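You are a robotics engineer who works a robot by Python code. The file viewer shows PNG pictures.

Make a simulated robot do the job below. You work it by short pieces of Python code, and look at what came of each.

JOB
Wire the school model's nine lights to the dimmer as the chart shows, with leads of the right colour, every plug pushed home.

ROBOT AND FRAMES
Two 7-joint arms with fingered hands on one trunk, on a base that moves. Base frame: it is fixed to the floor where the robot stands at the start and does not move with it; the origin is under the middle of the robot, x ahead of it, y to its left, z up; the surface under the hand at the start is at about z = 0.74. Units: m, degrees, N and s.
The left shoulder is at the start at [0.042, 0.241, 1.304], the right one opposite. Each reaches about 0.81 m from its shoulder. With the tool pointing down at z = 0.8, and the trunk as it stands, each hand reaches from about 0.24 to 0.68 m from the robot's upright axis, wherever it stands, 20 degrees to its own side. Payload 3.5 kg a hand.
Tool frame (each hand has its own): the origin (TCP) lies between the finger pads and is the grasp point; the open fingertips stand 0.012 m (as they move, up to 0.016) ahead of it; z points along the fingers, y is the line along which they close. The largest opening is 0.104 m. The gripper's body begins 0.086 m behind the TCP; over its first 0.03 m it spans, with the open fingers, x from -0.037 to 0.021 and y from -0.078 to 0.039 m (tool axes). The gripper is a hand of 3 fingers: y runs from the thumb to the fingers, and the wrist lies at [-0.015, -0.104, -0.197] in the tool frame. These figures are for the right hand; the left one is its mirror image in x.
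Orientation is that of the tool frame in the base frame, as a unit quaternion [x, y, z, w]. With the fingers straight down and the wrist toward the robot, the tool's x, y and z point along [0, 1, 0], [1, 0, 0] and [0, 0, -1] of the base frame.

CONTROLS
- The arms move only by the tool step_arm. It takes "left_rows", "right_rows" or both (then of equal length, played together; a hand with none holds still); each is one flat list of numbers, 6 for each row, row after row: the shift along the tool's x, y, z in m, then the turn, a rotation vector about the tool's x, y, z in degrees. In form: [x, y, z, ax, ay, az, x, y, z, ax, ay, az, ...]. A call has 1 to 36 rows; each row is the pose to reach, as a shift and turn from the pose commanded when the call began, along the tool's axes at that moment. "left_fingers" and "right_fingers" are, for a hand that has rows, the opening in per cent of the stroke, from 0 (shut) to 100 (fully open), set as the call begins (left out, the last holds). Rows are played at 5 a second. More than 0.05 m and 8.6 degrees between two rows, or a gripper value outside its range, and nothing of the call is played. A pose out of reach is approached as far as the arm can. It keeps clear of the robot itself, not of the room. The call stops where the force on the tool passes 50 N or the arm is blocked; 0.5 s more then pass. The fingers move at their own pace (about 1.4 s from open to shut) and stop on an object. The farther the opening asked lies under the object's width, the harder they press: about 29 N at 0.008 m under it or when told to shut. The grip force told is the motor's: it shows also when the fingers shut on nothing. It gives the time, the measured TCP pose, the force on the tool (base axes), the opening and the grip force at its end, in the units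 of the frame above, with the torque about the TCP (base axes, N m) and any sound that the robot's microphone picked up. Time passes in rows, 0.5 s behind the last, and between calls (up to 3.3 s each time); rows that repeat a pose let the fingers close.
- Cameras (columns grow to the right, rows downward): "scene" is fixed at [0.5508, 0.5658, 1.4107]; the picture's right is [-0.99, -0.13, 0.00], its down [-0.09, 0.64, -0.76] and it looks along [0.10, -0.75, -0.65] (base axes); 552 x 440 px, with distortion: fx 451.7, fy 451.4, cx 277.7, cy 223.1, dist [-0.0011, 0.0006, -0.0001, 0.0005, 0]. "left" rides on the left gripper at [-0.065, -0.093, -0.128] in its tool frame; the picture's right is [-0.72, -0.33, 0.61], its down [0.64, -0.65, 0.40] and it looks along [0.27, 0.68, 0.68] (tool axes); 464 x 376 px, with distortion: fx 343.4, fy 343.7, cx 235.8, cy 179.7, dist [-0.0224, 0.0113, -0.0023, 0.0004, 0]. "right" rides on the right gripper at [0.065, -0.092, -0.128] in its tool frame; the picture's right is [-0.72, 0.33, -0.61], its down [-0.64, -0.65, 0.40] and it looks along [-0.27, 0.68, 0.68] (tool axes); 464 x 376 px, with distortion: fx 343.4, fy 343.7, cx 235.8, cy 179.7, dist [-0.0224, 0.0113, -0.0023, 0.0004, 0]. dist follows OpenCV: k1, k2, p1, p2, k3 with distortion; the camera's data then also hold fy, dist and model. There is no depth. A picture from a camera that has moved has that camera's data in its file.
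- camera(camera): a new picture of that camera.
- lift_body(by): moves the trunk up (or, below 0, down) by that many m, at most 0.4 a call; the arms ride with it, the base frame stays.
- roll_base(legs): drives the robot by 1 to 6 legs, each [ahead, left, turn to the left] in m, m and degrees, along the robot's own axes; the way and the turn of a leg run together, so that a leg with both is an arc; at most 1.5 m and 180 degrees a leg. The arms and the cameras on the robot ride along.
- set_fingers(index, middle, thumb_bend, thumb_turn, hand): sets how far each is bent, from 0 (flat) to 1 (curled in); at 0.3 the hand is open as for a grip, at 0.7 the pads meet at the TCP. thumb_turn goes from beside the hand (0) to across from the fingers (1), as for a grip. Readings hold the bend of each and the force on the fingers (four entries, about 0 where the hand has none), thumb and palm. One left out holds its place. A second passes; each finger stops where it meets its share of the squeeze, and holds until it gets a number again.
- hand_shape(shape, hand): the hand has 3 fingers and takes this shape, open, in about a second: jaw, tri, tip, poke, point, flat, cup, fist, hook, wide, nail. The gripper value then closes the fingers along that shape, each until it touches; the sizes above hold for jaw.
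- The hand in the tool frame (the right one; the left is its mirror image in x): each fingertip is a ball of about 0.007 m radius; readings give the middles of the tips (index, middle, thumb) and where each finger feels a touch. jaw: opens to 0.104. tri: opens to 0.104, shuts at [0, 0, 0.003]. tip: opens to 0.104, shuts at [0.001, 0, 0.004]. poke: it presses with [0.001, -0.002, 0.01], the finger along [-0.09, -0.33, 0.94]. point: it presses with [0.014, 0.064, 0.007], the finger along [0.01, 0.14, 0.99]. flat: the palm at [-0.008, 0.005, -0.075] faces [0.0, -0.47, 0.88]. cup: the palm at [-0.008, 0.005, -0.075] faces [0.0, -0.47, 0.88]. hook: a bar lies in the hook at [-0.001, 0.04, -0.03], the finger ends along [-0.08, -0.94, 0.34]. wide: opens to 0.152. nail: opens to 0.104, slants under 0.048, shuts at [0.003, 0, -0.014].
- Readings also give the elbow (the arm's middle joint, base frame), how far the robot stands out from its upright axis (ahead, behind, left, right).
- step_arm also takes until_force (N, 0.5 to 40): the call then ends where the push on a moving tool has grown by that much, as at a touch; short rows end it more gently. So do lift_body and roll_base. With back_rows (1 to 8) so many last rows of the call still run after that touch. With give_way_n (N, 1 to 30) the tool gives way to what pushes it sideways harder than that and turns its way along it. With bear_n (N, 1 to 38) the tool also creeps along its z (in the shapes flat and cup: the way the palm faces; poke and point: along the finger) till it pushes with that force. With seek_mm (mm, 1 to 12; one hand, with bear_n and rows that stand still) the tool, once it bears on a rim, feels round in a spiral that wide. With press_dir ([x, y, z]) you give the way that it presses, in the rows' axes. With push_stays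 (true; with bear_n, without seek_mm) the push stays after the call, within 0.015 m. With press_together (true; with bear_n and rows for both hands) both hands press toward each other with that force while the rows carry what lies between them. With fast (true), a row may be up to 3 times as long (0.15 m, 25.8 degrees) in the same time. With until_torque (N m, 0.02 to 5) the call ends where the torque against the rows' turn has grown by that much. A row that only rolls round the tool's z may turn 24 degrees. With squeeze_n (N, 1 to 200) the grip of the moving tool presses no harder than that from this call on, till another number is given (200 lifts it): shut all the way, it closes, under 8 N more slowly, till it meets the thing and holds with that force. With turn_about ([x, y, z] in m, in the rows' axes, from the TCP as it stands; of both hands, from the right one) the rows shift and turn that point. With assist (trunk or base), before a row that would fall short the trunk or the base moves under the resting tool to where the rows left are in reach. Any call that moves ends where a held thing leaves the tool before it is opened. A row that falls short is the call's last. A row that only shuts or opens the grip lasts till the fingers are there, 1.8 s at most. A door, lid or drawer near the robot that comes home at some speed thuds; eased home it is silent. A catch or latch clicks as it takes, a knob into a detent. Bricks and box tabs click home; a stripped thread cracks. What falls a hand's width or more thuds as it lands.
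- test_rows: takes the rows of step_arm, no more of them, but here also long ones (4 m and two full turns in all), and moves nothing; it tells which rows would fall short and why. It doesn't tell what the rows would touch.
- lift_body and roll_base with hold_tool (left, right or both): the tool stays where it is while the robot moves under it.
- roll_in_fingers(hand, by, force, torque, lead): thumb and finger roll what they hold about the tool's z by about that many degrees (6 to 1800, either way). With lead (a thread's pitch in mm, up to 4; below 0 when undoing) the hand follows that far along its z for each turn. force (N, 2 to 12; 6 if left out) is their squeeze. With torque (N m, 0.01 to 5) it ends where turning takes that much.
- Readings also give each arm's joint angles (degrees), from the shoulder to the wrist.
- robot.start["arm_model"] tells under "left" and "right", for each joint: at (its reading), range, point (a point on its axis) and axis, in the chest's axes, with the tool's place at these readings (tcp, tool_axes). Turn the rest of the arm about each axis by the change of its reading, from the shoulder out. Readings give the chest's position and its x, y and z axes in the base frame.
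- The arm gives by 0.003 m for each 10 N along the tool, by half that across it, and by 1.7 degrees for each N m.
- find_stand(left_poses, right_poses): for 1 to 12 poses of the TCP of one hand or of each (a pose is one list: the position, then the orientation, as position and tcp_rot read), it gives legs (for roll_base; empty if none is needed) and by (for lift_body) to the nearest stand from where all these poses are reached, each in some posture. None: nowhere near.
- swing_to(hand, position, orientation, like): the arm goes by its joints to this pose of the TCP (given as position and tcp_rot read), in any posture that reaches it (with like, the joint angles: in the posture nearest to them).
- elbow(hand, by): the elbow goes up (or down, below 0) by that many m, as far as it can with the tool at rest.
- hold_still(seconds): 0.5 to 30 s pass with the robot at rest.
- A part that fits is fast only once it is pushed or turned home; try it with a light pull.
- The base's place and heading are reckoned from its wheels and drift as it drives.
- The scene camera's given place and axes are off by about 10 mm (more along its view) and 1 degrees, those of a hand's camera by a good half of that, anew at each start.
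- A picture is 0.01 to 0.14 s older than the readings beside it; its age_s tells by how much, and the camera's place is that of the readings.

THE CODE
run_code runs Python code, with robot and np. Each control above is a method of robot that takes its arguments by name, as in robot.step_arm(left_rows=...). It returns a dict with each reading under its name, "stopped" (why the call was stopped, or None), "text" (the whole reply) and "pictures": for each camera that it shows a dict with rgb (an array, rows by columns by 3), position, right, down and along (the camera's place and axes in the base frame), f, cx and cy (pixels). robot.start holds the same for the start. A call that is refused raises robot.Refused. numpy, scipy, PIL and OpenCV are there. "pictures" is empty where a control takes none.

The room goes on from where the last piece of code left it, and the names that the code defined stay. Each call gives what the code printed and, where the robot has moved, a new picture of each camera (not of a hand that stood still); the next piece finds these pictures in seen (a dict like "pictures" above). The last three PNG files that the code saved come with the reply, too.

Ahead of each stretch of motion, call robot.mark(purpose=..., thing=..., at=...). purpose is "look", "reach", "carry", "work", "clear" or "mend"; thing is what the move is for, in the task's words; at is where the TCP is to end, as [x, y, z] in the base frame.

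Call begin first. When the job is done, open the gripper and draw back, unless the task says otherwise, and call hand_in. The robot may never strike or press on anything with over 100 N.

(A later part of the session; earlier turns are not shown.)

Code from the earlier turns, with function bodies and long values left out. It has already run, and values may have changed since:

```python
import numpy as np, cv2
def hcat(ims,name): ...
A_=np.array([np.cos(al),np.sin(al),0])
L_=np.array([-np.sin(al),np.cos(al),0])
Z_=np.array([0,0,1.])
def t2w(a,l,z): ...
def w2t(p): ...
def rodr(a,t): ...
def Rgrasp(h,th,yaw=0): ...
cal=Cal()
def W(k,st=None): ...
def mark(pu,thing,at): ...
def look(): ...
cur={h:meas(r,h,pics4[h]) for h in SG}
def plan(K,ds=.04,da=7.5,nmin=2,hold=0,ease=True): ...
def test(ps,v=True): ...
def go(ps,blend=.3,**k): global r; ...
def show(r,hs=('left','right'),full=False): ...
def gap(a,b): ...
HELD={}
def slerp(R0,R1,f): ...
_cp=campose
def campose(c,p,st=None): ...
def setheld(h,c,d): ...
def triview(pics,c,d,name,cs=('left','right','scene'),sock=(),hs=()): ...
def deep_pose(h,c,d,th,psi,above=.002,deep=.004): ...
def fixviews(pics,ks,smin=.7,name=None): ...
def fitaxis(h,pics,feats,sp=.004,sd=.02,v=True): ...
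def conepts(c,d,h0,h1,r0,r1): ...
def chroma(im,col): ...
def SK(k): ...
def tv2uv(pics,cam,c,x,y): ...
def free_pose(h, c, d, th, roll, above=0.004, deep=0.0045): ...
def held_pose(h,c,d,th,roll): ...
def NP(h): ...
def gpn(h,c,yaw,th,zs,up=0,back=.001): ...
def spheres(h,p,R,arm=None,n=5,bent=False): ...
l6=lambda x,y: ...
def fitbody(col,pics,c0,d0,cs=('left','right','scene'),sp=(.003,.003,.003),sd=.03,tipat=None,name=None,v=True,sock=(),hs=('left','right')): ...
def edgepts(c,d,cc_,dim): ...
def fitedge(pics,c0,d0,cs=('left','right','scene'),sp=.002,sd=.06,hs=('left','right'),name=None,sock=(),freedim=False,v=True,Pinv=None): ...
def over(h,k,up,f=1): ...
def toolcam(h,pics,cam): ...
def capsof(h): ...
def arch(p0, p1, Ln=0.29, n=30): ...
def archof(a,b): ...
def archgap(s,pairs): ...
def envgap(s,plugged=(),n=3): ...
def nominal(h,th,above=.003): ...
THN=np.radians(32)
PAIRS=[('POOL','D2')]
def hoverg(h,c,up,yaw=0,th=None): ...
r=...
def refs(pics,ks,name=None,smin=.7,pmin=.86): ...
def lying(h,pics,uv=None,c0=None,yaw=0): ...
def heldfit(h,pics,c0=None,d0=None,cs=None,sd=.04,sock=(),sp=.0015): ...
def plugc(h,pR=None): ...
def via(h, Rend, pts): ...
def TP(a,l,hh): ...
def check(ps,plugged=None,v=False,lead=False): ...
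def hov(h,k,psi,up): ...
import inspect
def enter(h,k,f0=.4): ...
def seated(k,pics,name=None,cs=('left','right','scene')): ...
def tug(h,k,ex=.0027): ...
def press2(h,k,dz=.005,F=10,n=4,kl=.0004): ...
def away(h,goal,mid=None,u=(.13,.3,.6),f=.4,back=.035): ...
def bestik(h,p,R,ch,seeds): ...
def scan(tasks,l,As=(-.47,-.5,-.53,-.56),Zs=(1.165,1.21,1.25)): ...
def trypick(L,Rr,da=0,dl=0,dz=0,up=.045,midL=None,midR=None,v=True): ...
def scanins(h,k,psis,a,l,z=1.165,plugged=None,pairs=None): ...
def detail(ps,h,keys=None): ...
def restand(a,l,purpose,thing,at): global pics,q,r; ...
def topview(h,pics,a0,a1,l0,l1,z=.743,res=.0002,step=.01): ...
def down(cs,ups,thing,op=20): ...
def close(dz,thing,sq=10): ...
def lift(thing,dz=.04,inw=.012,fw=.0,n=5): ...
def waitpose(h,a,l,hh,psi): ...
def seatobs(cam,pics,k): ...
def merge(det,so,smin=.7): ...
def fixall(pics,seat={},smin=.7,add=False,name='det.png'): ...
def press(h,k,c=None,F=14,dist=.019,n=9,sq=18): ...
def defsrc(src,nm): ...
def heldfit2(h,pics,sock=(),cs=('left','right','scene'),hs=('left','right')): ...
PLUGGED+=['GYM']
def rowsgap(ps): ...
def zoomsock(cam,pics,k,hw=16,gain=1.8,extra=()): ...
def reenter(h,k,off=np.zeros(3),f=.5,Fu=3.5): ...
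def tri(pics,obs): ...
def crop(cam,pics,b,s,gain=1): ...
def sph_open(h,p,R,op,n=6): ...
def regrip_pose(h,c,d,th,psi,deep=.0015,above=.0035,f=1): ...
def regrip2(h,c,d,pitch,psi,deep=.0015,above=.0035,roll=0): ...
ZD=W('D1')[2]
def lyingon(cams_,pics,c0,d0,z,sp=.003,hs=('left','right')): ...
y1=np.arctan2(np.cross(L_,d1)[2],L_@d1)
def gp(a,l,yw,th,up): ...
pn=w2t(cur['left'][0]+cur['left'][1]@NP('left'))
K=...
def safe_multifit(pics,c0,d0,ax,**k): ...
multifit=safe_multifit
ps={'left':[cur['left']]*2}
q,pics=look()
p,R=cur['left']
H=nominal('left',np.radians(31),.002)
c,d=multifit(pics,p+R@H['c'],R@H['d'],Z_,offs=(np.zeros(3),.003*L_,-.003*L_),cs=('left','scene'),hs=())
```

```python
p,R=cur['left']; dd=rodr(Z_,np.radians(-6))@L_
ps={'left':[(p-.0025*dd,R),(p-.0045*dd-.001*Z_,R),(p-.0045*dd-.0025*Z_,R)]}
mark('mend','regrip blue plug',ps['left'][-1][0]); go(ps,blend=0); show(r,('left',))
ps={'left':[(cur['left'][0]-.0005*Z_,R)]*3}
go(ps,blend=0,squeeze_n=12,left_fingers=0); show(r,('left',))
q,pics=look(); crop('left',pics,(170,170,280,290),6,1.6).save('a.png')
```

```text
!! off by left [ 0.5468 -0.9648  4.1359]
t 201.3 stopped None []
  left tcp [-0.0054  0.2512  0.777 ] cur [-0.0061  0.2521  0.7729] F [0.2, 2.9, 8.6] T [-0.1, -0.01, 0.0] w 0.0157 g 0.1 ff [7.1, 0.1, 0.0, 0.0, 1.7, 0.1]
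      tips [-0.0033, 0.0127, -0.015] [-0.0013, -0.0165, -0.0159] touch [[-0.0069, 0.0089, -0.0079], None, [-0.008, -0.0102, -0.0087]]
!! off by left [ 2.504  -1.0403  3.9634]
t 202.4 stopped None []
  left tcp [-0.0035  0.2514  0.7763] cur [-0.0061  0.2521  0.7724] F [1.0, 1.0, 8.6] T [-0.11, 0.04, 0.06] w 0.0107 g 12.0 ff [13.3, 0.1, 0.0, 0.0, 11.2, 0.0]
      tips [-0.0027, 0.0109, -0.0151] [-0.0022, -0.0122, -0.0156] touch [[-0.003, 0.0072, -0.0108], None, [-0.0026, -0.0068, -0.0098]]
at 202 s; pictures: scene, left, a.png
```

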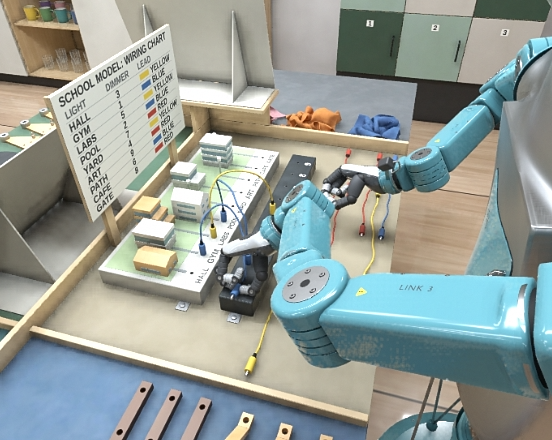

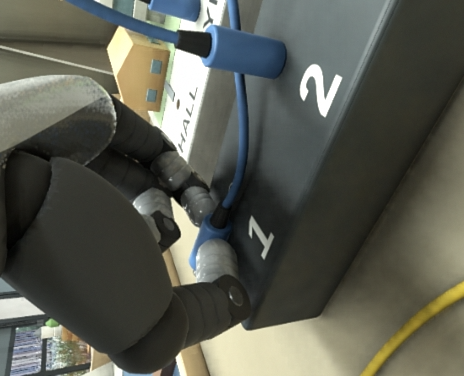

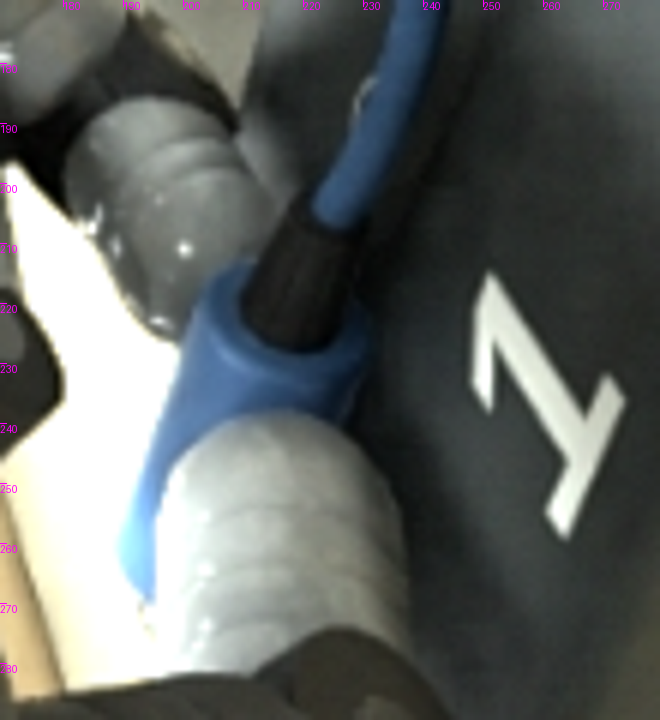

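```python
HELD['left']=nominal('left',np.radians(31),.003); HELD['left']['c'][2]-=.002
cD,RD=hov('left','D1',68,.010)
K={'left':via('left',RD,[(.15,TP(-.005,.25,.018),.0),(.5,TP(-.005,.262,.045),.45),(.85,TP(-.002,.234,.045),.95),(1,cD,1)])}
ps=plan(K,ds=.03,da=8,nmin=10); check(ps)
if test(ps):
    mark('carry','blue plug to dimmer 1',ps['left'][-1][0]); go(ps); show(r,('left',),full=True)
    q,pics=look(); so=fixall(pics,{'left':['D2','GYM']},name='det.png')
    c,d=heldfit2('left',pics,sock=['D1']); hcat(fitedge.ims+[o['im'] for o in so['left'].values() if o],'a.png')
```

```text
22 rows; hand gap 0.092 joint margin 5.9
    left env [((0.0, 0), 'box0'), ((0.023, 0), 'D2'), ((0.028, 0), 'box1')] arch [((0.016, 0), 'POOL'), ((0.107, 0), 'LABS')]
22 rows: every row is in reach
t 207.3 stopped None []
  left tcp [0.0039 0.2159 0.8009] cur [0.0041 0.2163 0.8022] F [0.0, 0.5, -0.2] T [0.0, -0.01, -0.01] w 0.0085 g 5.5 ff [4.0, 0.1, 0.0, 0.0, 4.0, 0.0]
      tips [-0.0037, 0.01, -0.0139] [-0.0036, -0.013, -0.0147] touch [[-0.0043, 0.0044, -0.0132], None, [-0.0014, -0.007, -0.0138]]
      q [36.6, 16.3, -64.6, 94.6, -18.5, -43.7, 127.2] elbow [-0.305  0.579  0.903]
left D2 off [-0.2  0.7] d [ 0.012  0.004 -1.   ]
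left GYM off [ 1.4 -0.3] d [-0.015  0.02  -1.   ]
left ['HALL', 'D3', 'D2', 'GYM'] [-0.2 -0.4  0.5]
right ['YARD', 'ART', 'PATH', 'CAFE', 'GATE', 'D3', 'D4', 'D6', 'D7', 'D8'] [-0.8  0.6  0.3]
score 37.5 edge [('left', 30), ('scene', 14)] shift [-0.  0.  0.] c [-0.0053  0.2257  0.8075] d [-0.349  0.103 -0.931] tip [-0.013  0.228  0.787] rms 0.41 
   in tool [  1.8  -5.2 -13.2] [ 0.915 -0.285  0.286] lean 16.6
at 207 s; pictures: scene, left, det.png, a.png
```

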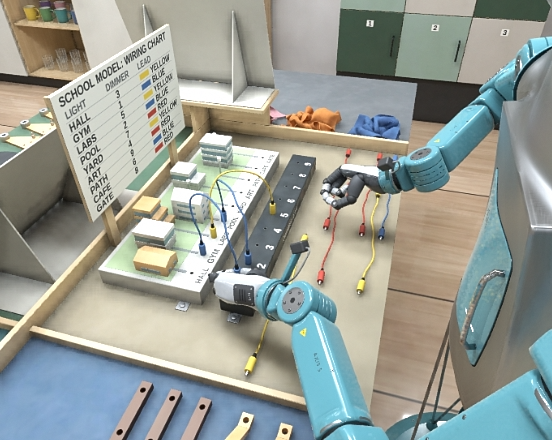

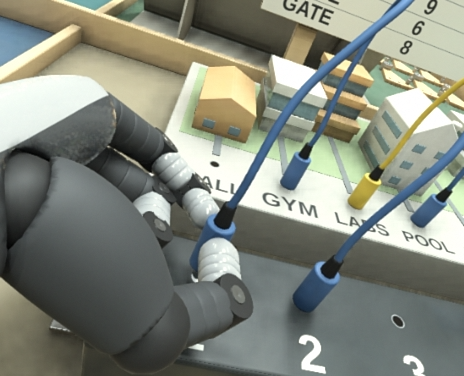

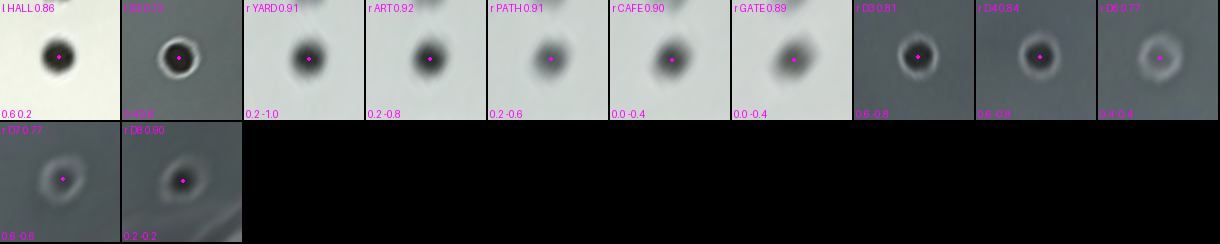

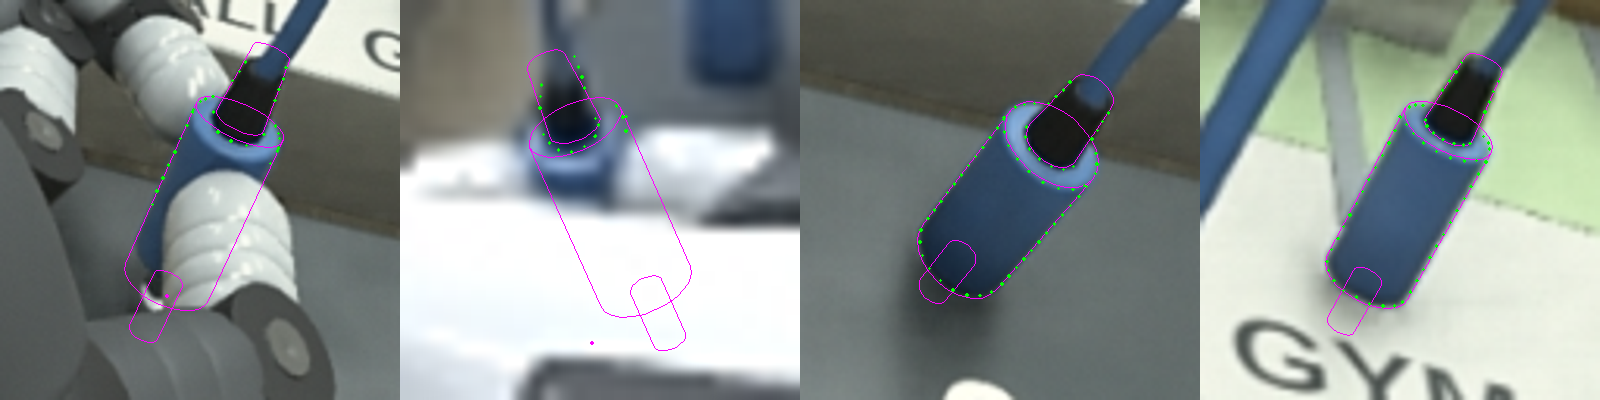

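```python
def heldfit3(h,pics,sock=(),cs=('left','right','scene'),hs=('left','right'),angs=(0,-.1,.1),sd=.035):
    p,R=cur[h]; H=HELD[h]; d0=R@H['d']; z=R[:,2]
    offs=[a*d0+b*z for a in(0,-.0025,.0025) for b in(0,-.002,.002)]
    c,d=multifit(pics,p+R@H['c'],d0,R[:,1],cs=cs,offs=offs,angs=angs,sock=sock,hs=hs,sd=sd)
    print('   in tool',(R.T@(c-p)*1e3).round(1),(R.T@d).round(3),'lean',round(np.degrees(np.arcsin((R.T@d)[2])),1)); return c,d
c,d=heldfit3('left',pics,sock=['D1']); hcat(fitedge.ims+[crop('left',pics,(180,195,250,295),4,1.4)],'a.png')
```

```text
score 50.2 edge [('left', 41), ('scene', 13)] shift [ 0.4 -0.1 -0.2] c [-0.002   0.2251  0.8055] d [-0.112  0.056 -0.992] tip [-0.0045  0.2263  0.7837] rms 0.31 
   in tool [  2.6  -2.4 -10.7] [ 0.899 -0.082  0.431] lean 25.5
at 207 s; pictures: a.png
```

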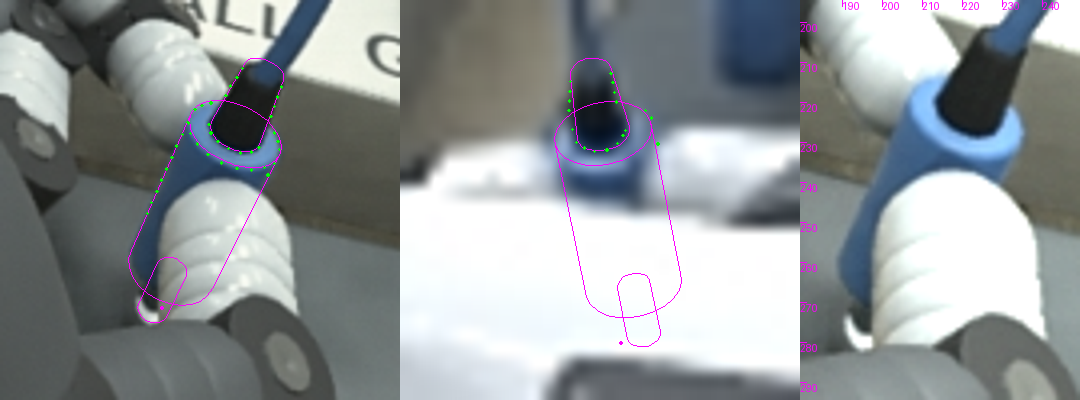

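```python
src=inspect.getsource(fitedge).replace("Pinv=None):","Pinv=None,prior=None):").replace("x[5:]/.0005])","x[5:]/.0005]+([prior(c,d)] if prior else []))")
defsrc(src,'<fitedge3>')
def heldfit3(h,pics,sock=(),cs=('left','right','scene'),hs=('left','right'),angs=(0,-.1,.1),sd=.06,wide=True):
    p,R=cur[h]; H=HELD[h]; d0=R@H['d']; z=R[:,2]; tp=np.array(r[h+'_fingertips']); ym=(tp[0,1]+tp[2,1])/2
    Rc,cc_=campose(h,pics[h]); pt=cc_-R@(np.array(R.T@(campose_raw(h,pics[h])-p)))   # TCP as implied by the corrected picture
    pr=lambda c,d:np.repeat([((c-pt)@R[:,1]-ym)/.0012,(d@R[:,1])/.035],4)/2*1.6
    offs=[a*d0+b*z for a in(0,-.0025,.0025) for b in(0,-.002,.002)] if wide else (np.zeros(3),.0015*z,-.002*d0)
    c,d=multifit(pics,p+R@H['c'],d0,R[:,1],cs=cs,offs=offs,angs=angs,sock=sock,hs=hs,sd=sd,prior=pr)
    print('   in tool',(R.T@(c-p)*1e3).round(1),(R.T@d).round(3),'lean',round(np.degrees(np.arcsin((R.T@d)[2])),1),'pt-p',(R.T@(pt-p)*1e3).round(1)); return c,d
def campose_raw(h,p): return _cp(h,p,None)[1]
c,d=heldfit3('left',pics,sock=['D1']); hcat(fitedge.ims+[zoomsock('left',pics,'D1',16,1.3,extra=[c+.022*d]).resize((400,400))],'a.png')
```

```text
score 50.4 edge [('left', 42), ('scene', 13)] shift [-0.  0. -0.] c [-0.001   0.2249  0.8052] d [-0.064  0.048 -0.997] tip [-0.0024  0.226   0.7832] rms 0.36 
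   in tool [  2.6  -1.5 -10. ] [ 0.89  -0.041  0.455] lean 27.1 pt-p [-0.6 -0.2  0. ]
at 207 s; pictures: a.png
```

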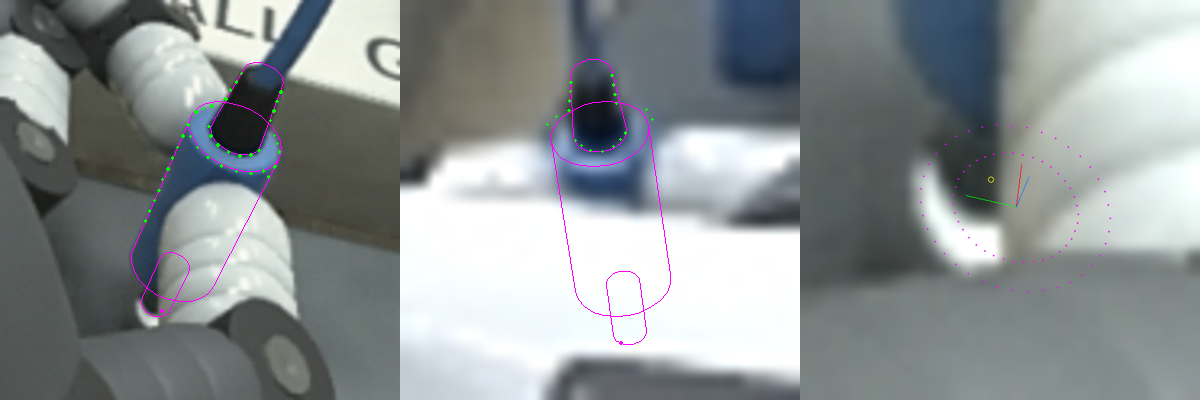

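```python
setheld('left',c,d)
def enter(h,k,f=1,Fu=3.5,off=np.zeros(3)):
    p,R=cur[h]; hgt=(p+R@(HELD[h]['c']+.022*HELD[h]['d'])-W(k))[2]
    a=over(h,k,.0028,f); b=over(h,k,-.006,f); n1=max(2,int(np.ceil((hgt-.0028)/.003)))
    rows=[(p+(a[0]+off-p)*np.array([min(1,u*1.4),min(1,u*1.4),u]),slerp(R,a[1],min(1,u*1.4))) for u in np.arange(1,n1+1)/n1]+[(a[0]+off+(b[0]-a[0])*u,a[1]) for u in(.1,.3,.5,.75,1)]
    mark('carry',f'plug into {k}',rows[-1][0])
    go({h:rows},blend=0,until_force=Fu); show(r,(h,))
    p,R=cur[h]; t=p+R@(HELD[h]['c']+.022*HELD[h]['d']); print('tip rel socket',((w2t(t)-w2t(W(k)))*1e3).round(1))
    return (t-W(k))[2]
enter('left','D1',f=.8)
q,pics=look(); so=fixall(pics,{'left':['D2']},name=None)
c,d=heldfit3('left',pics,sock=['D1'],wide=False); hcat(fitedge.ims+[zoomsock('left',pics,'D1',16,1.3,extra=[c+.022*d]).resize((400,400))],'a.png')
```

```text
t 209.4 stopped stopped in row 7 (left hand): the force on the tool changed by as much as was asked; the commanded pose now lies on the row's line, as far along as the tool got []
  left tcp [0.0055 0.2136 0.7959] cur [0.0055 0.2147 0.7959] F [-0.2, -0.6, -0.2] T [0.0, 0.03, 0.02] w 0.0084 g 10.0 ff [7.0, 0.0, 0.0, 0.1, 7.7, 0.1]
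      tips [-0.0037, 0.01, -0.0139] [-0.0036, -0.013, -0.0147] touch [[-0.0004, 0.0044, -0.012], None, [-0.0026, -0.0073, -0.0119]]
tip rel socket [-0.1 -0.5 -2.4]
left D2 off [-0.3 -0.6] d [ 0.01   0.005 -1.   ]
left ['HALL', 'D3', 'D2'] [0.2 0.6 0.1]
right ['YARD', 'ART', 'PATH', 'CAFE', 'GATE', 'D3', 'D4', 'D6', 'D7', 'D8'] [-1.   0.7  0.4]
score 52.7 edge [('left', 42), ('scene', 16)] shift [ 0. -0. -0.] c [0.001  0.2231 0.7983] d [-0.005  0.031 -1.   ] tip [0.0009 0.2238 0.7763] rms 0.34 
   in tool [ 2.3 -1.  -9.5] [ 0.897 -0.019  0.441] lean 26.2 pt-p [ 0.2  0.4 -0.5]
at 209 s; pictures: scene, left, a.png
```

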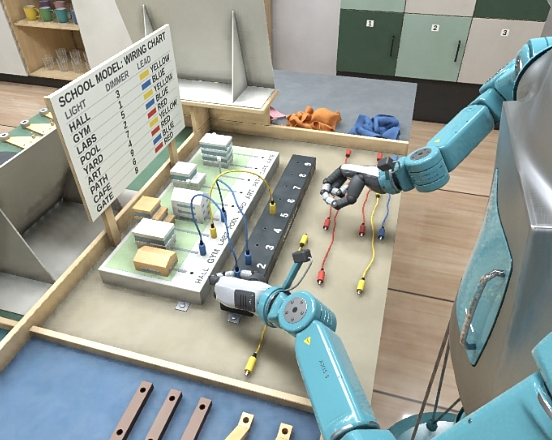

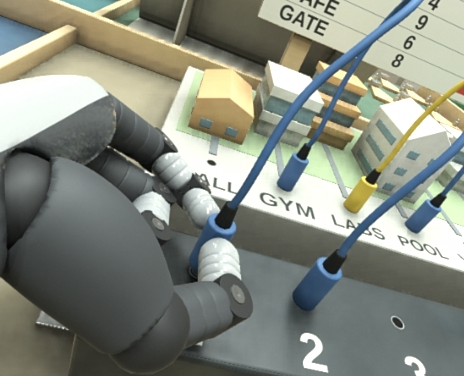

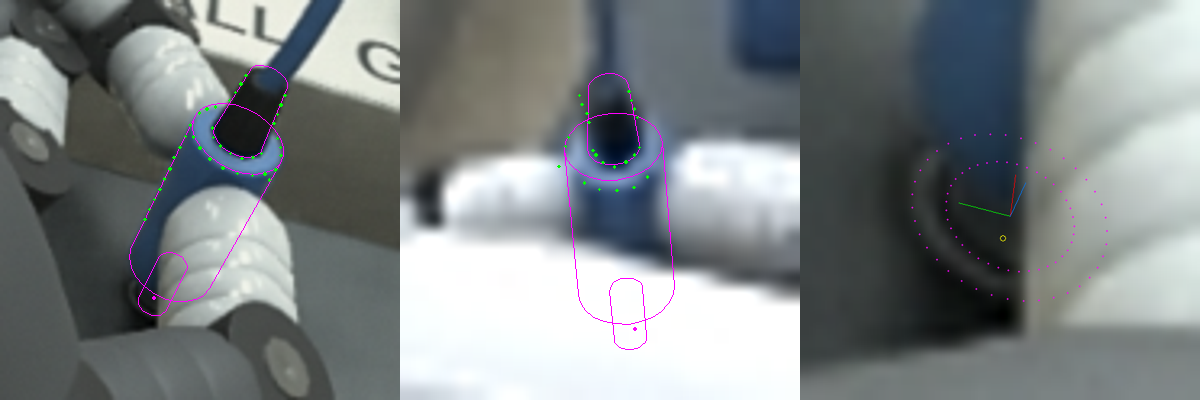

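```python
ok=press('left','D1',c)
q,pics=look(); so=fixall(pics,{'left':['D2']},name=None)
c,d=multifit(pics,W('D1')+.0128*Z_,-Z_,cur['left'][1][:,1],angs=(0,-.07,.07),offs=(np.zeros(3),.002*Z_),sock=['D1']); hcat(fitedge.ims,'a.png')
```

```text
t 212.1 stopped stopped in row 9 (left hand): the force on the tool changed by as much as was asked; the commanded pose now lies on the row's line, as far along as the tool got ['heard: snap']
  left tcp [0.0057 0.2142 0.7857] cur [0.0048 0.2153 0.7857] F [-1.5, 0.4, 2.4] T [0.01, -0.03, 0.03] w 0.0078 g 17.7 ff [13.5, 0.0, 0.0, 0.0, 15.9, 0.0]
      tips [-0.0037, 0.01, -0.0139] [-0.0049, -0.012, -0.0153] touch [[-0.0018, 0.0049, -0.0095], None, [-0.0027, -0.007, -0.0113]]
left D2 off [0.3 0.1] d [ 0.015  0.004 -1.   ]
left ['HALL', 'D3', 'D2'] [-0.7  0.4  0.5]
right ['YARD', 'ART', 'PATH', 'CAFE', 'GATE', 'D3', 'D4', 'D6', 'D7', 'D8'] [-0.7  0.6  0.3]
score 59.1 edge [('left', 45), ('scene', 20)] shift [-0.  0.  0.] c [0.     0.2242 0.7921] d [-0.04   0.004 -0.999] tip [-0.0009  0.2243  0.7701] rms 0.36
at 212 s; pictures: scene, left, a.png
```

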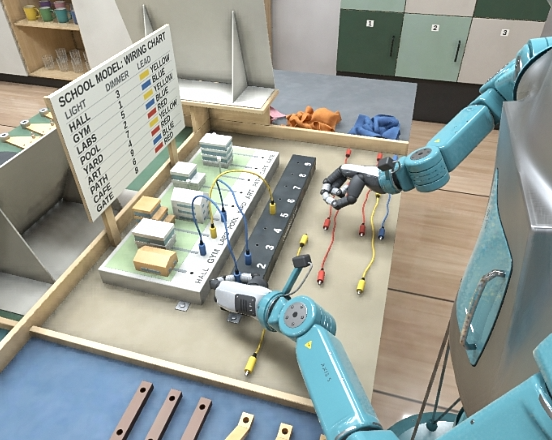

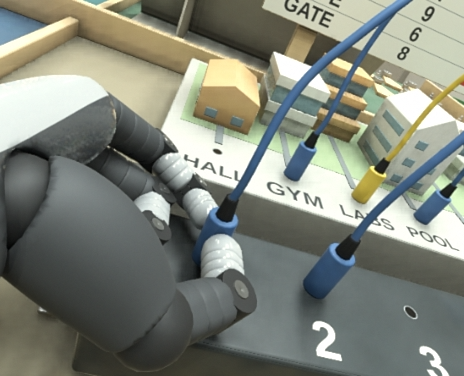

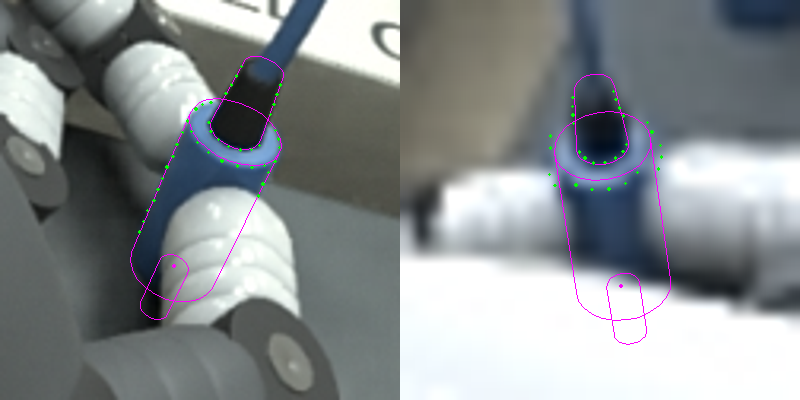

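```python
tug('left','D1',.0038)
PLUGGED+=['D1']; PAIRS.append(('GYM','D1')); cal.used=list(PLUGGED)
held=r['left_ft_force'][2]<-1.5; print(held)
G=hoverg('left',W('Y1L'),.045); p,R=cur['left']
K={'left':[(.13,p-.002*Z_,R),(.32,p-.035*R[:,2],R),(.65,t2w(-.05,.335,.825),slerp(R,G[1],.45)),(1,*G)]}
ps=plan(K,ds=.04,da=8); check(ps); ok=test(ps)
if held and ok:
    mark('reach','yellow lead',G[0]); go(ps,left_fingers=20); show(r,('left',),full=True)
    q,pics=look(); cL,yL,iL=lying('left',pics,c0=W('Y1L')); print(w2t(cL),np.degrees(yL))
    c,d=multifit(pics,W('D1')+.0128*Z_,-Z_,L_,angs=(0,),sock=['D1']); hcat([iL]+fitedge.ims,'a.png')
```

```text
t 213.0 stopped None []
  left tcp [0.0045 0.2151 0.7868] cur [0.0048 0.2153 0.7895] F [-0.7, -4.0, -2.8] T [-0.07, -0.01, 0.02] w 0.0078 g 18.3 ff [15.3, 0.0, 0.0, 0.1, 17.2, 0.0]
      tips [-0.0037, 0.01, -0.0139] [-0.0035, -0.0128, -0.0154] touch [[-0.0003, 0.0054, -0.0097], None, [-0.0027, -0.0076, -0.0109]]
True
23 rows; hand gap 0.166 joint margin 5.8
    left env [((-0.002, 0), 'D1'), ((0.006, 1), 'box0'), ((0.032, 0), 'box1')] arch [((0.01, 5), 'GYM'), ((0.048, 0), 'POOL')]
23 rows: every row is in reach
t 219.2 stopped None []
  left tcp [-0.0733  0.3735  0.7841] cur [-0.0736  0.3726  0.7846] F [0.3, 0.6, -0.2] T [0.0, 0.0, 0.02] w 0.0202 g 0.1 ff [0.0, 0.0, 0.1, 0.0, 0.1, 0.0]
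      tips [-0.0017, 0.018, -0.0133] [-0.0023, -0.0184, -0.0151] touch None
      q [62.5, 12.4, -90.1, 100.7, 11.4, -113.4, 68.7] elbow [-0.207  0.557  0.979]
edge [('left', 56)] shift [0. 0. 0.] c [-0.0712  0.3644  0.7467] d [ 0.038  0.999 -0.008] tip [-0.0704  0.3864  0.7466] rms 0.61 
[-0.0712  0.3644  0.7467] -2.155503102031221
score 39.7 edge [('scene', 43)] shift [-0.  0.  0.] c [0.     0.2246 0.7913] d [-0.029 -0.01  -1.   ] tip [-0.0006  0.2244  0.7693] rms 0.32
at 219 s; pictures: scene, left, a.png
```

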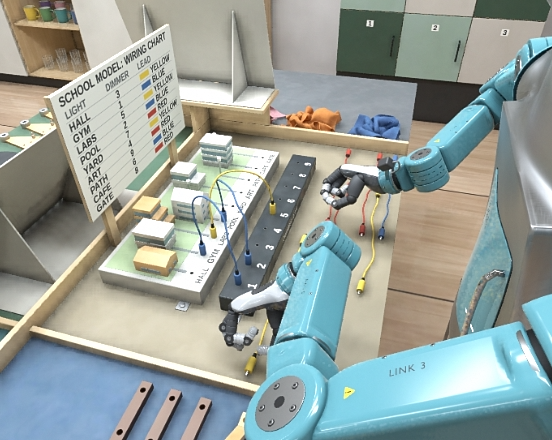

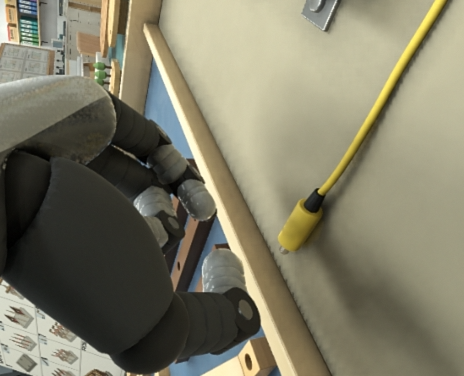

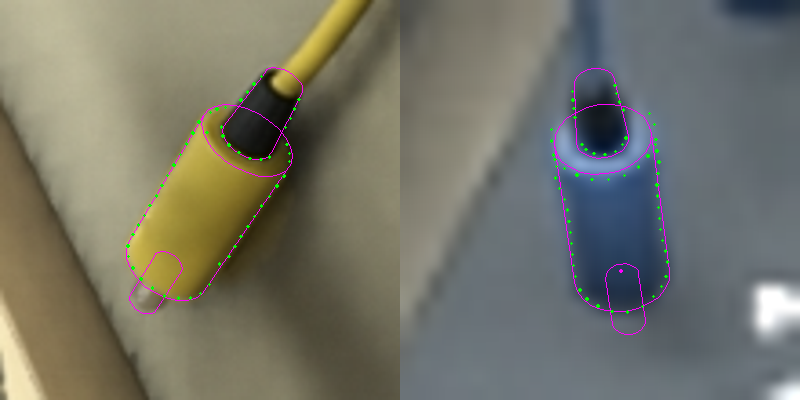

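```python
down({'left':(cL-.001*L_,yL)},{'left':-.003},'yellow lead')
if r['left_ft_force'][2]<8:
    close({'left':.0008 if r['left_ft_force'][2]<2.5 else 0},'grip yellow plug')
```

```text
6 rows: every row is in reach
t 220.7 stopped None []
  left tcp [-0.0724  0.3706  0.7381] cur [-0.0709  0.3703  0.7368] F [-0.3, 1.4, 3.8] T [-0.02, -0.04, 0.03] w 0.0206 g 0.0 ff [2.9, 0.1, 0.1, 0.1, 0.5, 0.0]
      tips [-0.0014, 0.0184, -0.014] [-0.0021, -0.0177, -0.0145] touch [[-0.006, 0.0128, -0.0065], None, [-0.0087, -0.0135, -0.0083]]
t 222.0 stopped None []
  left tcp [-0.0723  0.3708  0.7377] cur [-0.0709  0.3703  0.7368] F [0.8, -0.5, 2.4] T [-0.02, -0.01, 0.0] w 0.0112 g 5.6 ff [5.9, 0.0, 0.0, 0.1, 4.6, 0.0]
      tips [-0.0043, 0.0106, -0.0149] [-0.0025, -0.0131, -0.0161] touch [[-0.0026, 0.0058, -0.0115], None, [-0.0035, -0.0071, -0.0116]]
at 222 s; pictures: scene, left
```

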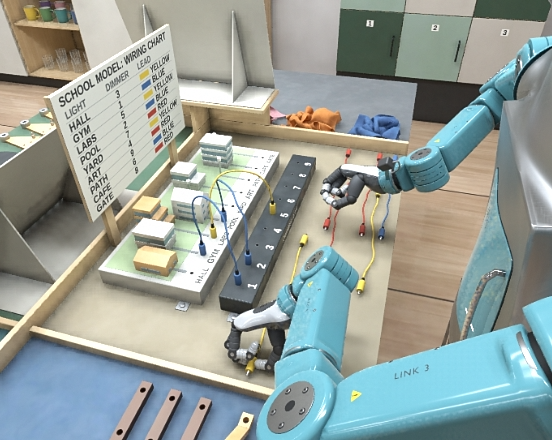

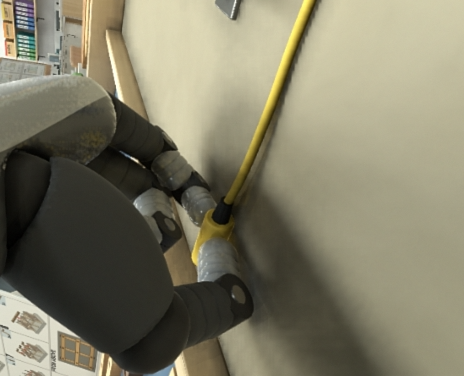

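```python
HELD['left']=nominal('left',THN,.004)
p,R=cur['left']; Re=Rgrasp('left',THN,np.radians(10))
GR=hoverg('right',t2w(-.108,.172,0),.055,np.radians(6)); pr_,Rr_=cur['right']
K={'left':[(.15,p+.03*Z_-.003*L_,R),(.5,t2w(-.15,.41,.783),slerp(R,Re,.7)),(1,t2w(-.185,.505,.783),Re)],
   'right':[(.2,pr_,Rr_),(.65,t2w(-.12,.08,.82),slerp(Rr_,GR[1],.6)),(1,*GR)]}
ps=plan(K,ds=.02,da=8); check(ps,v=True)
if test(ps):
    mark('carry','draw yellow lead clear of the dimmer',ps['left'][-1][0]); go(ps,right_fingers=20); show(r,full=True)
    q,pics=look()
```

```text
22 rows; hand gap [0.171 0.169 0.167 0.166 0.165 0.161 0.152 0.142 0.132 0.121 0.11  0.1   0.091 0.086 0.083 0.08  0.073 0.067 0.062 0.058 0.055 0.053] joint margin -8.2
    left env [((0.006, 0), 'box12'), ((0.024, 9), 'box11'), ((0.043, 0), 'box0')] arch [((0.087, 2), 'GYM'), ((0.139, 1), 'POOL')]
    right env [((0.04, 21), 'box0'), ((0.058, 20), 'D2'), ((0.058, 21), 'box12')] arch [((0.059, 19), 'POOL'), ((0.063, 21), 'GYM')]
    boot spread [0.355 0.352 0.35  0.348 0.347 0.346 0.343 0.34  0.335 0.331 0.325 0.318 0.313 0.309 0.306 0.303 0.3   0.298 0.296 0.294 0.293 0.292]
22 rows: every row is in reach
t 226.9 stopped None []
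  left tcp [-0.1857  0.5064  0.7825] cur [-0.1852  0.5054  0.7829] F [-0.6, 0.4, 0.2] T [0.02, 0.01, 0.02] w 0.0085 g 5.1 ff [3.7, 0.1, 0.1, 0.1, 3.6, 0.1]
      tips [-0.0037, 0.0105, -0.0146] [-0.0027, -0.0133, -0.0149] touch [[-0.0029, 0.0048, -0.013], None, [-0.0034, -0.0076, -0.0139]]
      q [86.7, 24.9, -128.6, 130.4, 36.2, -112.5, 116.7] elbow [-0.176  0.628  1.082]
  right tcp [-0.107   0.1668  0.797 ] cur [-0.1072  0.1657  0.7955] F [-1.3, 0.0, 0.5] T [0.02, 0.04, -0.02] w 0.0202 g 0.1 ff [0.0, 0.0, 0.1, 0.0, 0.1, 0.0]
      tips [0.002, 0.0179, -0.014] [0.0023, -0.0181, -0.0146] touch None
      q [41.5, 16.6, -72.1, 114.5, -13.0, -115.6, 44.8] elbow [-0.28  -0.02   0.917]
at 227 s; pictures: scene, right, left
```

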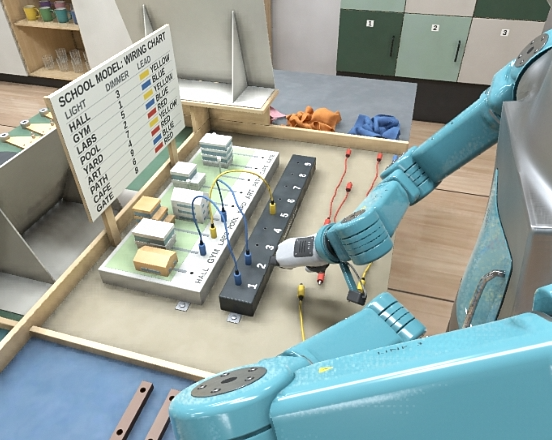

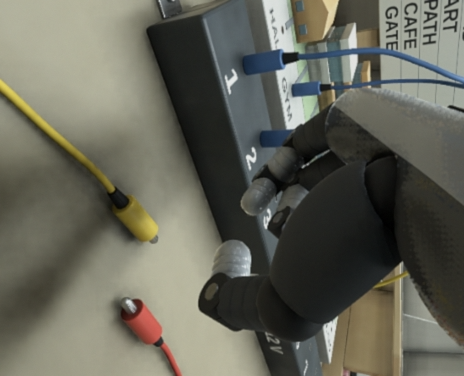

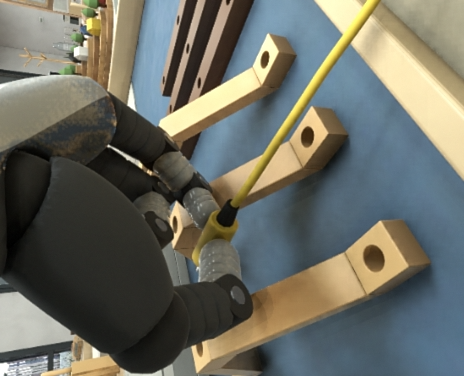

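```python
cR,yR,iR=lying('right',pics,uv=(136,220),yaw=.15); print(w2t(cR),np.degrees(yR))
hcat([iR,topview('right',pics,-.2,-.03,.10,.29,res=.0004,step=.02)],'a.png')
g=hoverg('right',cR,-.003,yR); s=sph_open('right',*g,20); print(envgap(s,PLUGGED),gap(s,spheres('left',*cur['left'])))
```

```text
edge [('right', 56)] shift [-0.   0.  -0.2] c [-0.1124  0.1843  0.7465] d [ 0.237 -0.971 -0.01 ] tip [-0.1072  0.1629  0.7463] rms 0.47 
[-0.1124  0.1843  0.7467] 13.723541973353802
[(0.0, 'box12'), (0.019, 'box0'), (0.056, 'D1')] 0.05916302884390769
at 227 s; pictures: a.png
```

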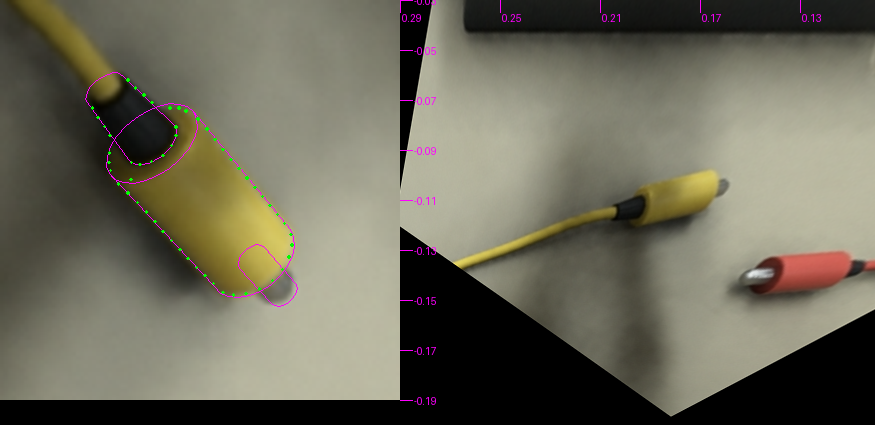

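```python
down({'right':(cR+.001*L_,yR)},{'right':-.0035},'yellow lead')
Fz=r['right_ft_force'][2]
if Fz<8:
    close({'right':float(np.clip((3.5-Fz)/2000,0,.002))},'grip yellow plug')
    q,pics=look(); HELD['right']=nominal('right',THN,.004)
    c2,d2=heldfit3('right',pics,cs=('right',),wide=False); hcat(fitedge.ims,'a.png')
```

```text
9 rows: every row is in reach
t 228.9 stopped None []
  right tcp [-0.1107  0.1801  0.7382] cur [-0.1108  0.1786  0.7363] F [0.3, -2.1, 3.7] T [0.05, -0.01, 0.0] w 0.0204 g 0.1 ff [2.6, 0.0, 0.0, 0.1, 1.5, 0.0]
      tips [0.0028, 0.0186, -0.0144] [0.0023, -0.0181, -0.0146] touch [[0.006, 0.013, -0.0072], None, [0.0077, -0.0134, -0.0077]]
t 230.2 stopped None []
  right tcp [-0.1109  0.1805  0.7377] cur [-0.1108  0.1786  0.7363] F [1.1, -0.6, 3.5] T [0.03, -0.03, -0.01] w 0.0102 g 9.6 ff [9.0, 0.0, 0.1, 0.0, 7.2, 0.0]
      tips [0.0026, 0.0105, -0.0138] [0.0025, -0.0126, -0.0165] touch [[0.0029, 0.0061, -0.0105], None, [0.0025, -0.0071, -0.0115]]
score 32.5 edge [('right', 38)] shift [-0.1  0.1  0.1] c [-0.1139  0.1875  0.7468] d [ 0.233 -0.972 -0.012] tip [-0.1088  0.1661  0.7465] rms 0.54 
   in tool [  2.4  -1.  -13.8] [-0.842 -0.004  0.54 ] lean 32.7 pt-p [ 0. -0. -0.]
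at 230 s; pictures: scene, right, a.png
```

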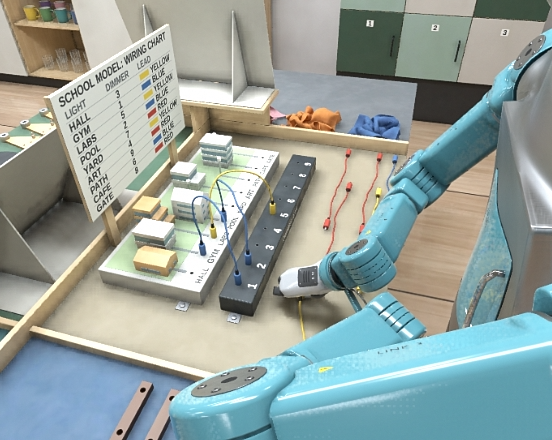

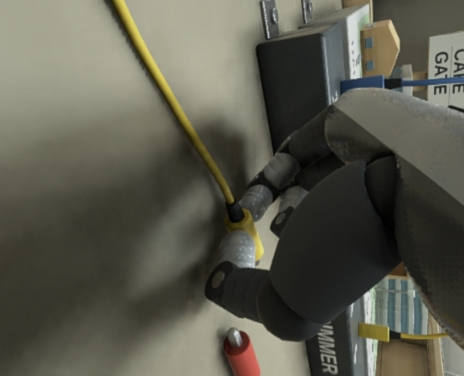

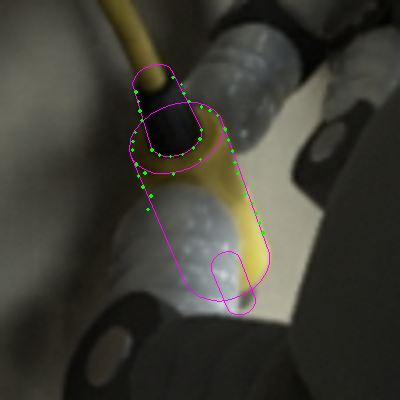

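```python
HELD['right']=nominal('right',THN,.003); HELD['right']['c'][2]-=.0015; HELD['left']['c'][2]-=.0015
scanins('left','HALL',(52,58,64,70),-.469,.28); scanins('right','D3',(20,28,35,45,55),-.469,.28)
```

```text
left HALL 52 margin 19 [ 37.  -4. -47.  67. -33. -41. 128.] [(0.004, 'box1'), (0.012, 'box2'), (0.023, 'D1'), (0.026, 'box0')] [(0.008, 'GYM'), (0.05, 'POOL')]
left HALL 58 margin 22 [ 38.  -1. -48.  68. -25. -36. 121.] [(0.004, 'box1'), (0.009, 'box2'), (0.026, 'box0'), (0.027, 'D1')] [(0.011, 'GYM'), (0.06, 'POOL')]
left HALL 64 margin 26 [ 41.   3. -51.  68. -15. -31. 116.] [(0.004, 'box1'), (0.006, 'box2'), (0.027, 'box0'), (0.03, 'D1')] [(0.016, 'GYM'), (0.068, 'POOL')]
left HALL 70 margin 29 [ 45.   6. -56.  67.  -5. -26. 111.] [(0.001, 'box2'), (0.004, 'box1'), (0.028, 'box0'), (0.033, 'D1')] [(0.023, 'GYM'), (0.072, 'POOL')]
right D3 20 margin 22 [  3.  -1. -21. 105. -52. -54. 125.] [(0.003, 'box0'), (0.02, 'D2'), (0.041, 'box12'), (0.048, 'D5')] [(0.03, 'POOL'), (0.053, 'LABS')]
right D3 28 margin 25 [  2.   2. -18. 107. -42. -46. 116.] [(0.003, 'box0'), (0.024, 'D2'), (0.041, 'box12'), (0.046, 'box1')] [(0.034, 'POOL'), (0.052, 'LABS')]
right D3 35 margin 29 [  1.   6. -16. 108. -31. -41. 107.] [(0.003, 'box0'), (0.028, 'D2'), (0.041, 'box12'), (0.043, 'box1')] [(0.037, 'POOL'), (0.05, 'LABS')]
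right D3 45 margin 35 [  2.  14. -16. 109. -15. -37.  98.] [(0.003, 'box0'), (0.033, 'D2'), (0.036, 'D5'), (0.038, 'box1')] [(0.039, 'LABS'), (0.042, 'POOL')]
right D3 55 margin 37 [  3.  15. -12. 107.  10. -32.  74.] [(0.003, 'box0'), (0.027, 'D5'), (0.035, 'box1'), (0.038, 'D2')] [(0.03, 'LABS'), (0.047, 'POOL')]
at 230 s; pictures: none, as the robot has not moved
```

```python
cL,RL=hov('left','HALL',58,.010); cR,RR=hov('right','D3',32,.020)
c0L=plugc('left',cur['left']); c0R=plugc('right',cur['right'])
K={'left':via('left',RL,[(.1,c0L+.004*Z_-.012*L_+.01*A_,0.02),(.35,TP(-.085,.41,.055),.35),(.62,TP(.025,.315,.095),.8),(.85,TP(.083,.25,.075),1),(1,cL,1)]),
   'right':via('right',RR,[(.1,c0R+.025*Z_,0),(.35,TP(-.115,.15,.05),.35),(.62,TP(-.065,.108,.095),.8),(.85,TP(-.012,.106,.075),1),(1,cR,1)])}
ps=plan(K,ds=.04,da=8); check(ps,v=True); test(ps)
```

```text
30 rows; hand gap [0.056 0.053 0.049 0.043 0.039 0.037 0.036 0.037 0.04  0.046 0.055 0.065 0.075 0.085 0.094 0.102 0.108 0.113 0.111 0.107 0.104 0.1   0.098 0.096 0.09  0.086
 0.082 0.079 0.077 0.075] joint margin 2.0
    left env [((0.009, 29), 'box2'), ((0.023, 29), 'box1'), ((0.033, 29), 'D1')] arch [((0.019, 29), 'GYM'), ((0.063, 29), 'POOL')]
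    right env [((0.004, 0), 'box12'), ((0.023, 0), 'box0'), ((0.03, 29), 'D2')] arch [((0.031, 28), 'POOL'), ((0.04, 22), 'LABS')]
    boot spread [0.275 0.272 0.269 0.264 0.258 0.252 0.245 0.239 0.233 0.228 0.224 0.222 0.221 0.22  0.219 0.218 0.216 0.212 0.205 0.197 0.19  0.183 0.177 0.172 0.166 0.161
 0.157 0.154 0.151 0.149]
30 rows: every row is in reach
at 230 s; pictures: scene
```

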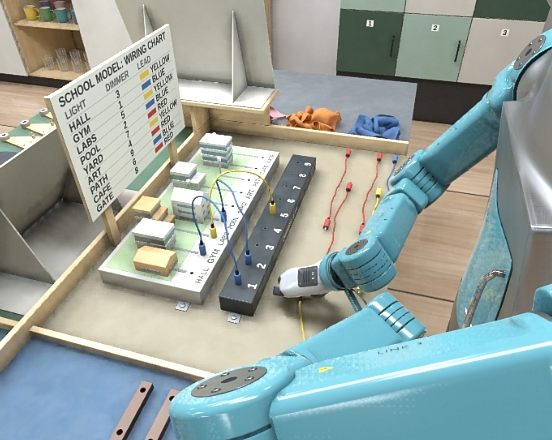

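```python
mark('carry','yellow lead to HALL and dimmer 3',ps['left'][-1][0])
go(ps); show(r,full=True)
q,pics=look(); so=fixall(pics,{'left':['GYM','LABS'],'right':['LABS','POOL','GYM']},name='det.png')
c,d=heldfit3('left',pics,sock=['HALL']); im1=list(fitedge.ims)
c2,d2=heldfit3('right',pics,sock=['D3']); hcat(im1+fitedge.ims,'a.png'); print(w2t(W('HALL')),w2t(W('D3')))
```

```text
t 236.7 stopped None []
  left tcp [0.1027 0.2191 0.8026] cur [0.1024 0.2183 0.8034] F [-0.9, -0.4, 0.0] T [0.03, 0.01, -0.01] w 0.0079 g 4.3 ff [3.3, 0.0, 0.1, 0.0, 3.4, 0.1]
      tips [-0.0025, 0.0102, -0.0135] [-0.0027, -0.0133, -0.0149] touch [[-0.0038, 0.0042, -0.0127], None, [-0.0034, -0.0074, -0.0135]]
      q [58.6, 9.5, -82.7, 72.0, -15.4, -46.4, 152.2] elbow [-0.218  0.541  0.967]
  right tcp [0.0079 0.1169 0.8113] cur [0.0076 0.1159 0.8124] F [-0.5, -0.5, -0.1] T [-0.03, -0.02, 0.01] w 0.008 g 4.7 ff [3.6, 0.0, 0.1, 0.0, 3.3, 0.1]
      tips [0.0047, 0.0108, -0.0143] [0.0016, -0.014, -0.0149] touch [[0.0032, 0.0048, -0.0124], None, [0.0034, -0.0068, -0.0131]]
      q [12.1, 24.6, -36.8, 113.2, -33.1, -61.2, 131.8] elbow [-0.412 -0.072  0.885]
left GYM off [ 0.1 -0.5] d [-0.02   0.027 -0.999]
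left LABS off [-0.5  0.1] d [-0.005  0.004 -1.   ]
right LABS off [ 3.5 -0.2] d [-0.008  0.009 -1.   ]
right POOL off [ 2.7 -1. ] d [ 0.027  0.02  -0.999]
right GYM off [ 4.  -0.1] d [-0.016  0.019 -1.   ]
left ['GYM', 'LABS'] [-0.3  0.7  0.5]
right ['YARD', 'ART', 'CAFE', 'GATE', 'LABS', 'POOL', 'GYM'] [-1.8  0.2 -0.7]
score 52.9 edge [('left', 43), ('right', 9), ('scene', 6)] shift [-0.  0.  0.] c [0.0979 0.2264 0.8066] d [-0.055  0.063 -0.997] tip [0.0967 0.2278 0.7847] rms 0.36 
   in tool [ 2.2  0.5 -9.5] [ 0.889 -0.013  0.458] lean 27.3 pt-p [-0.   0.  -0.9]
score 43.6 edge [('right', 36), ('scene', 12)] shift [ 0. -0.  0.] c [-0.0004  0.1144  0.8143] d [-0.004 -0.021 -1.   ] tip [-0.0004  0.114   0.7923] rms 0.33 
   in tool [-2.3 -2.9 -7.4] [-0.856  0.014  0.517] lean 31.1 pt-p [-1.5 -1.  -1. ]
[0.0971 0.2243 0.7787] [0.     0.1121 0.7787]
at 237 s; pictures: scene, right, left, det.png, a.png
```

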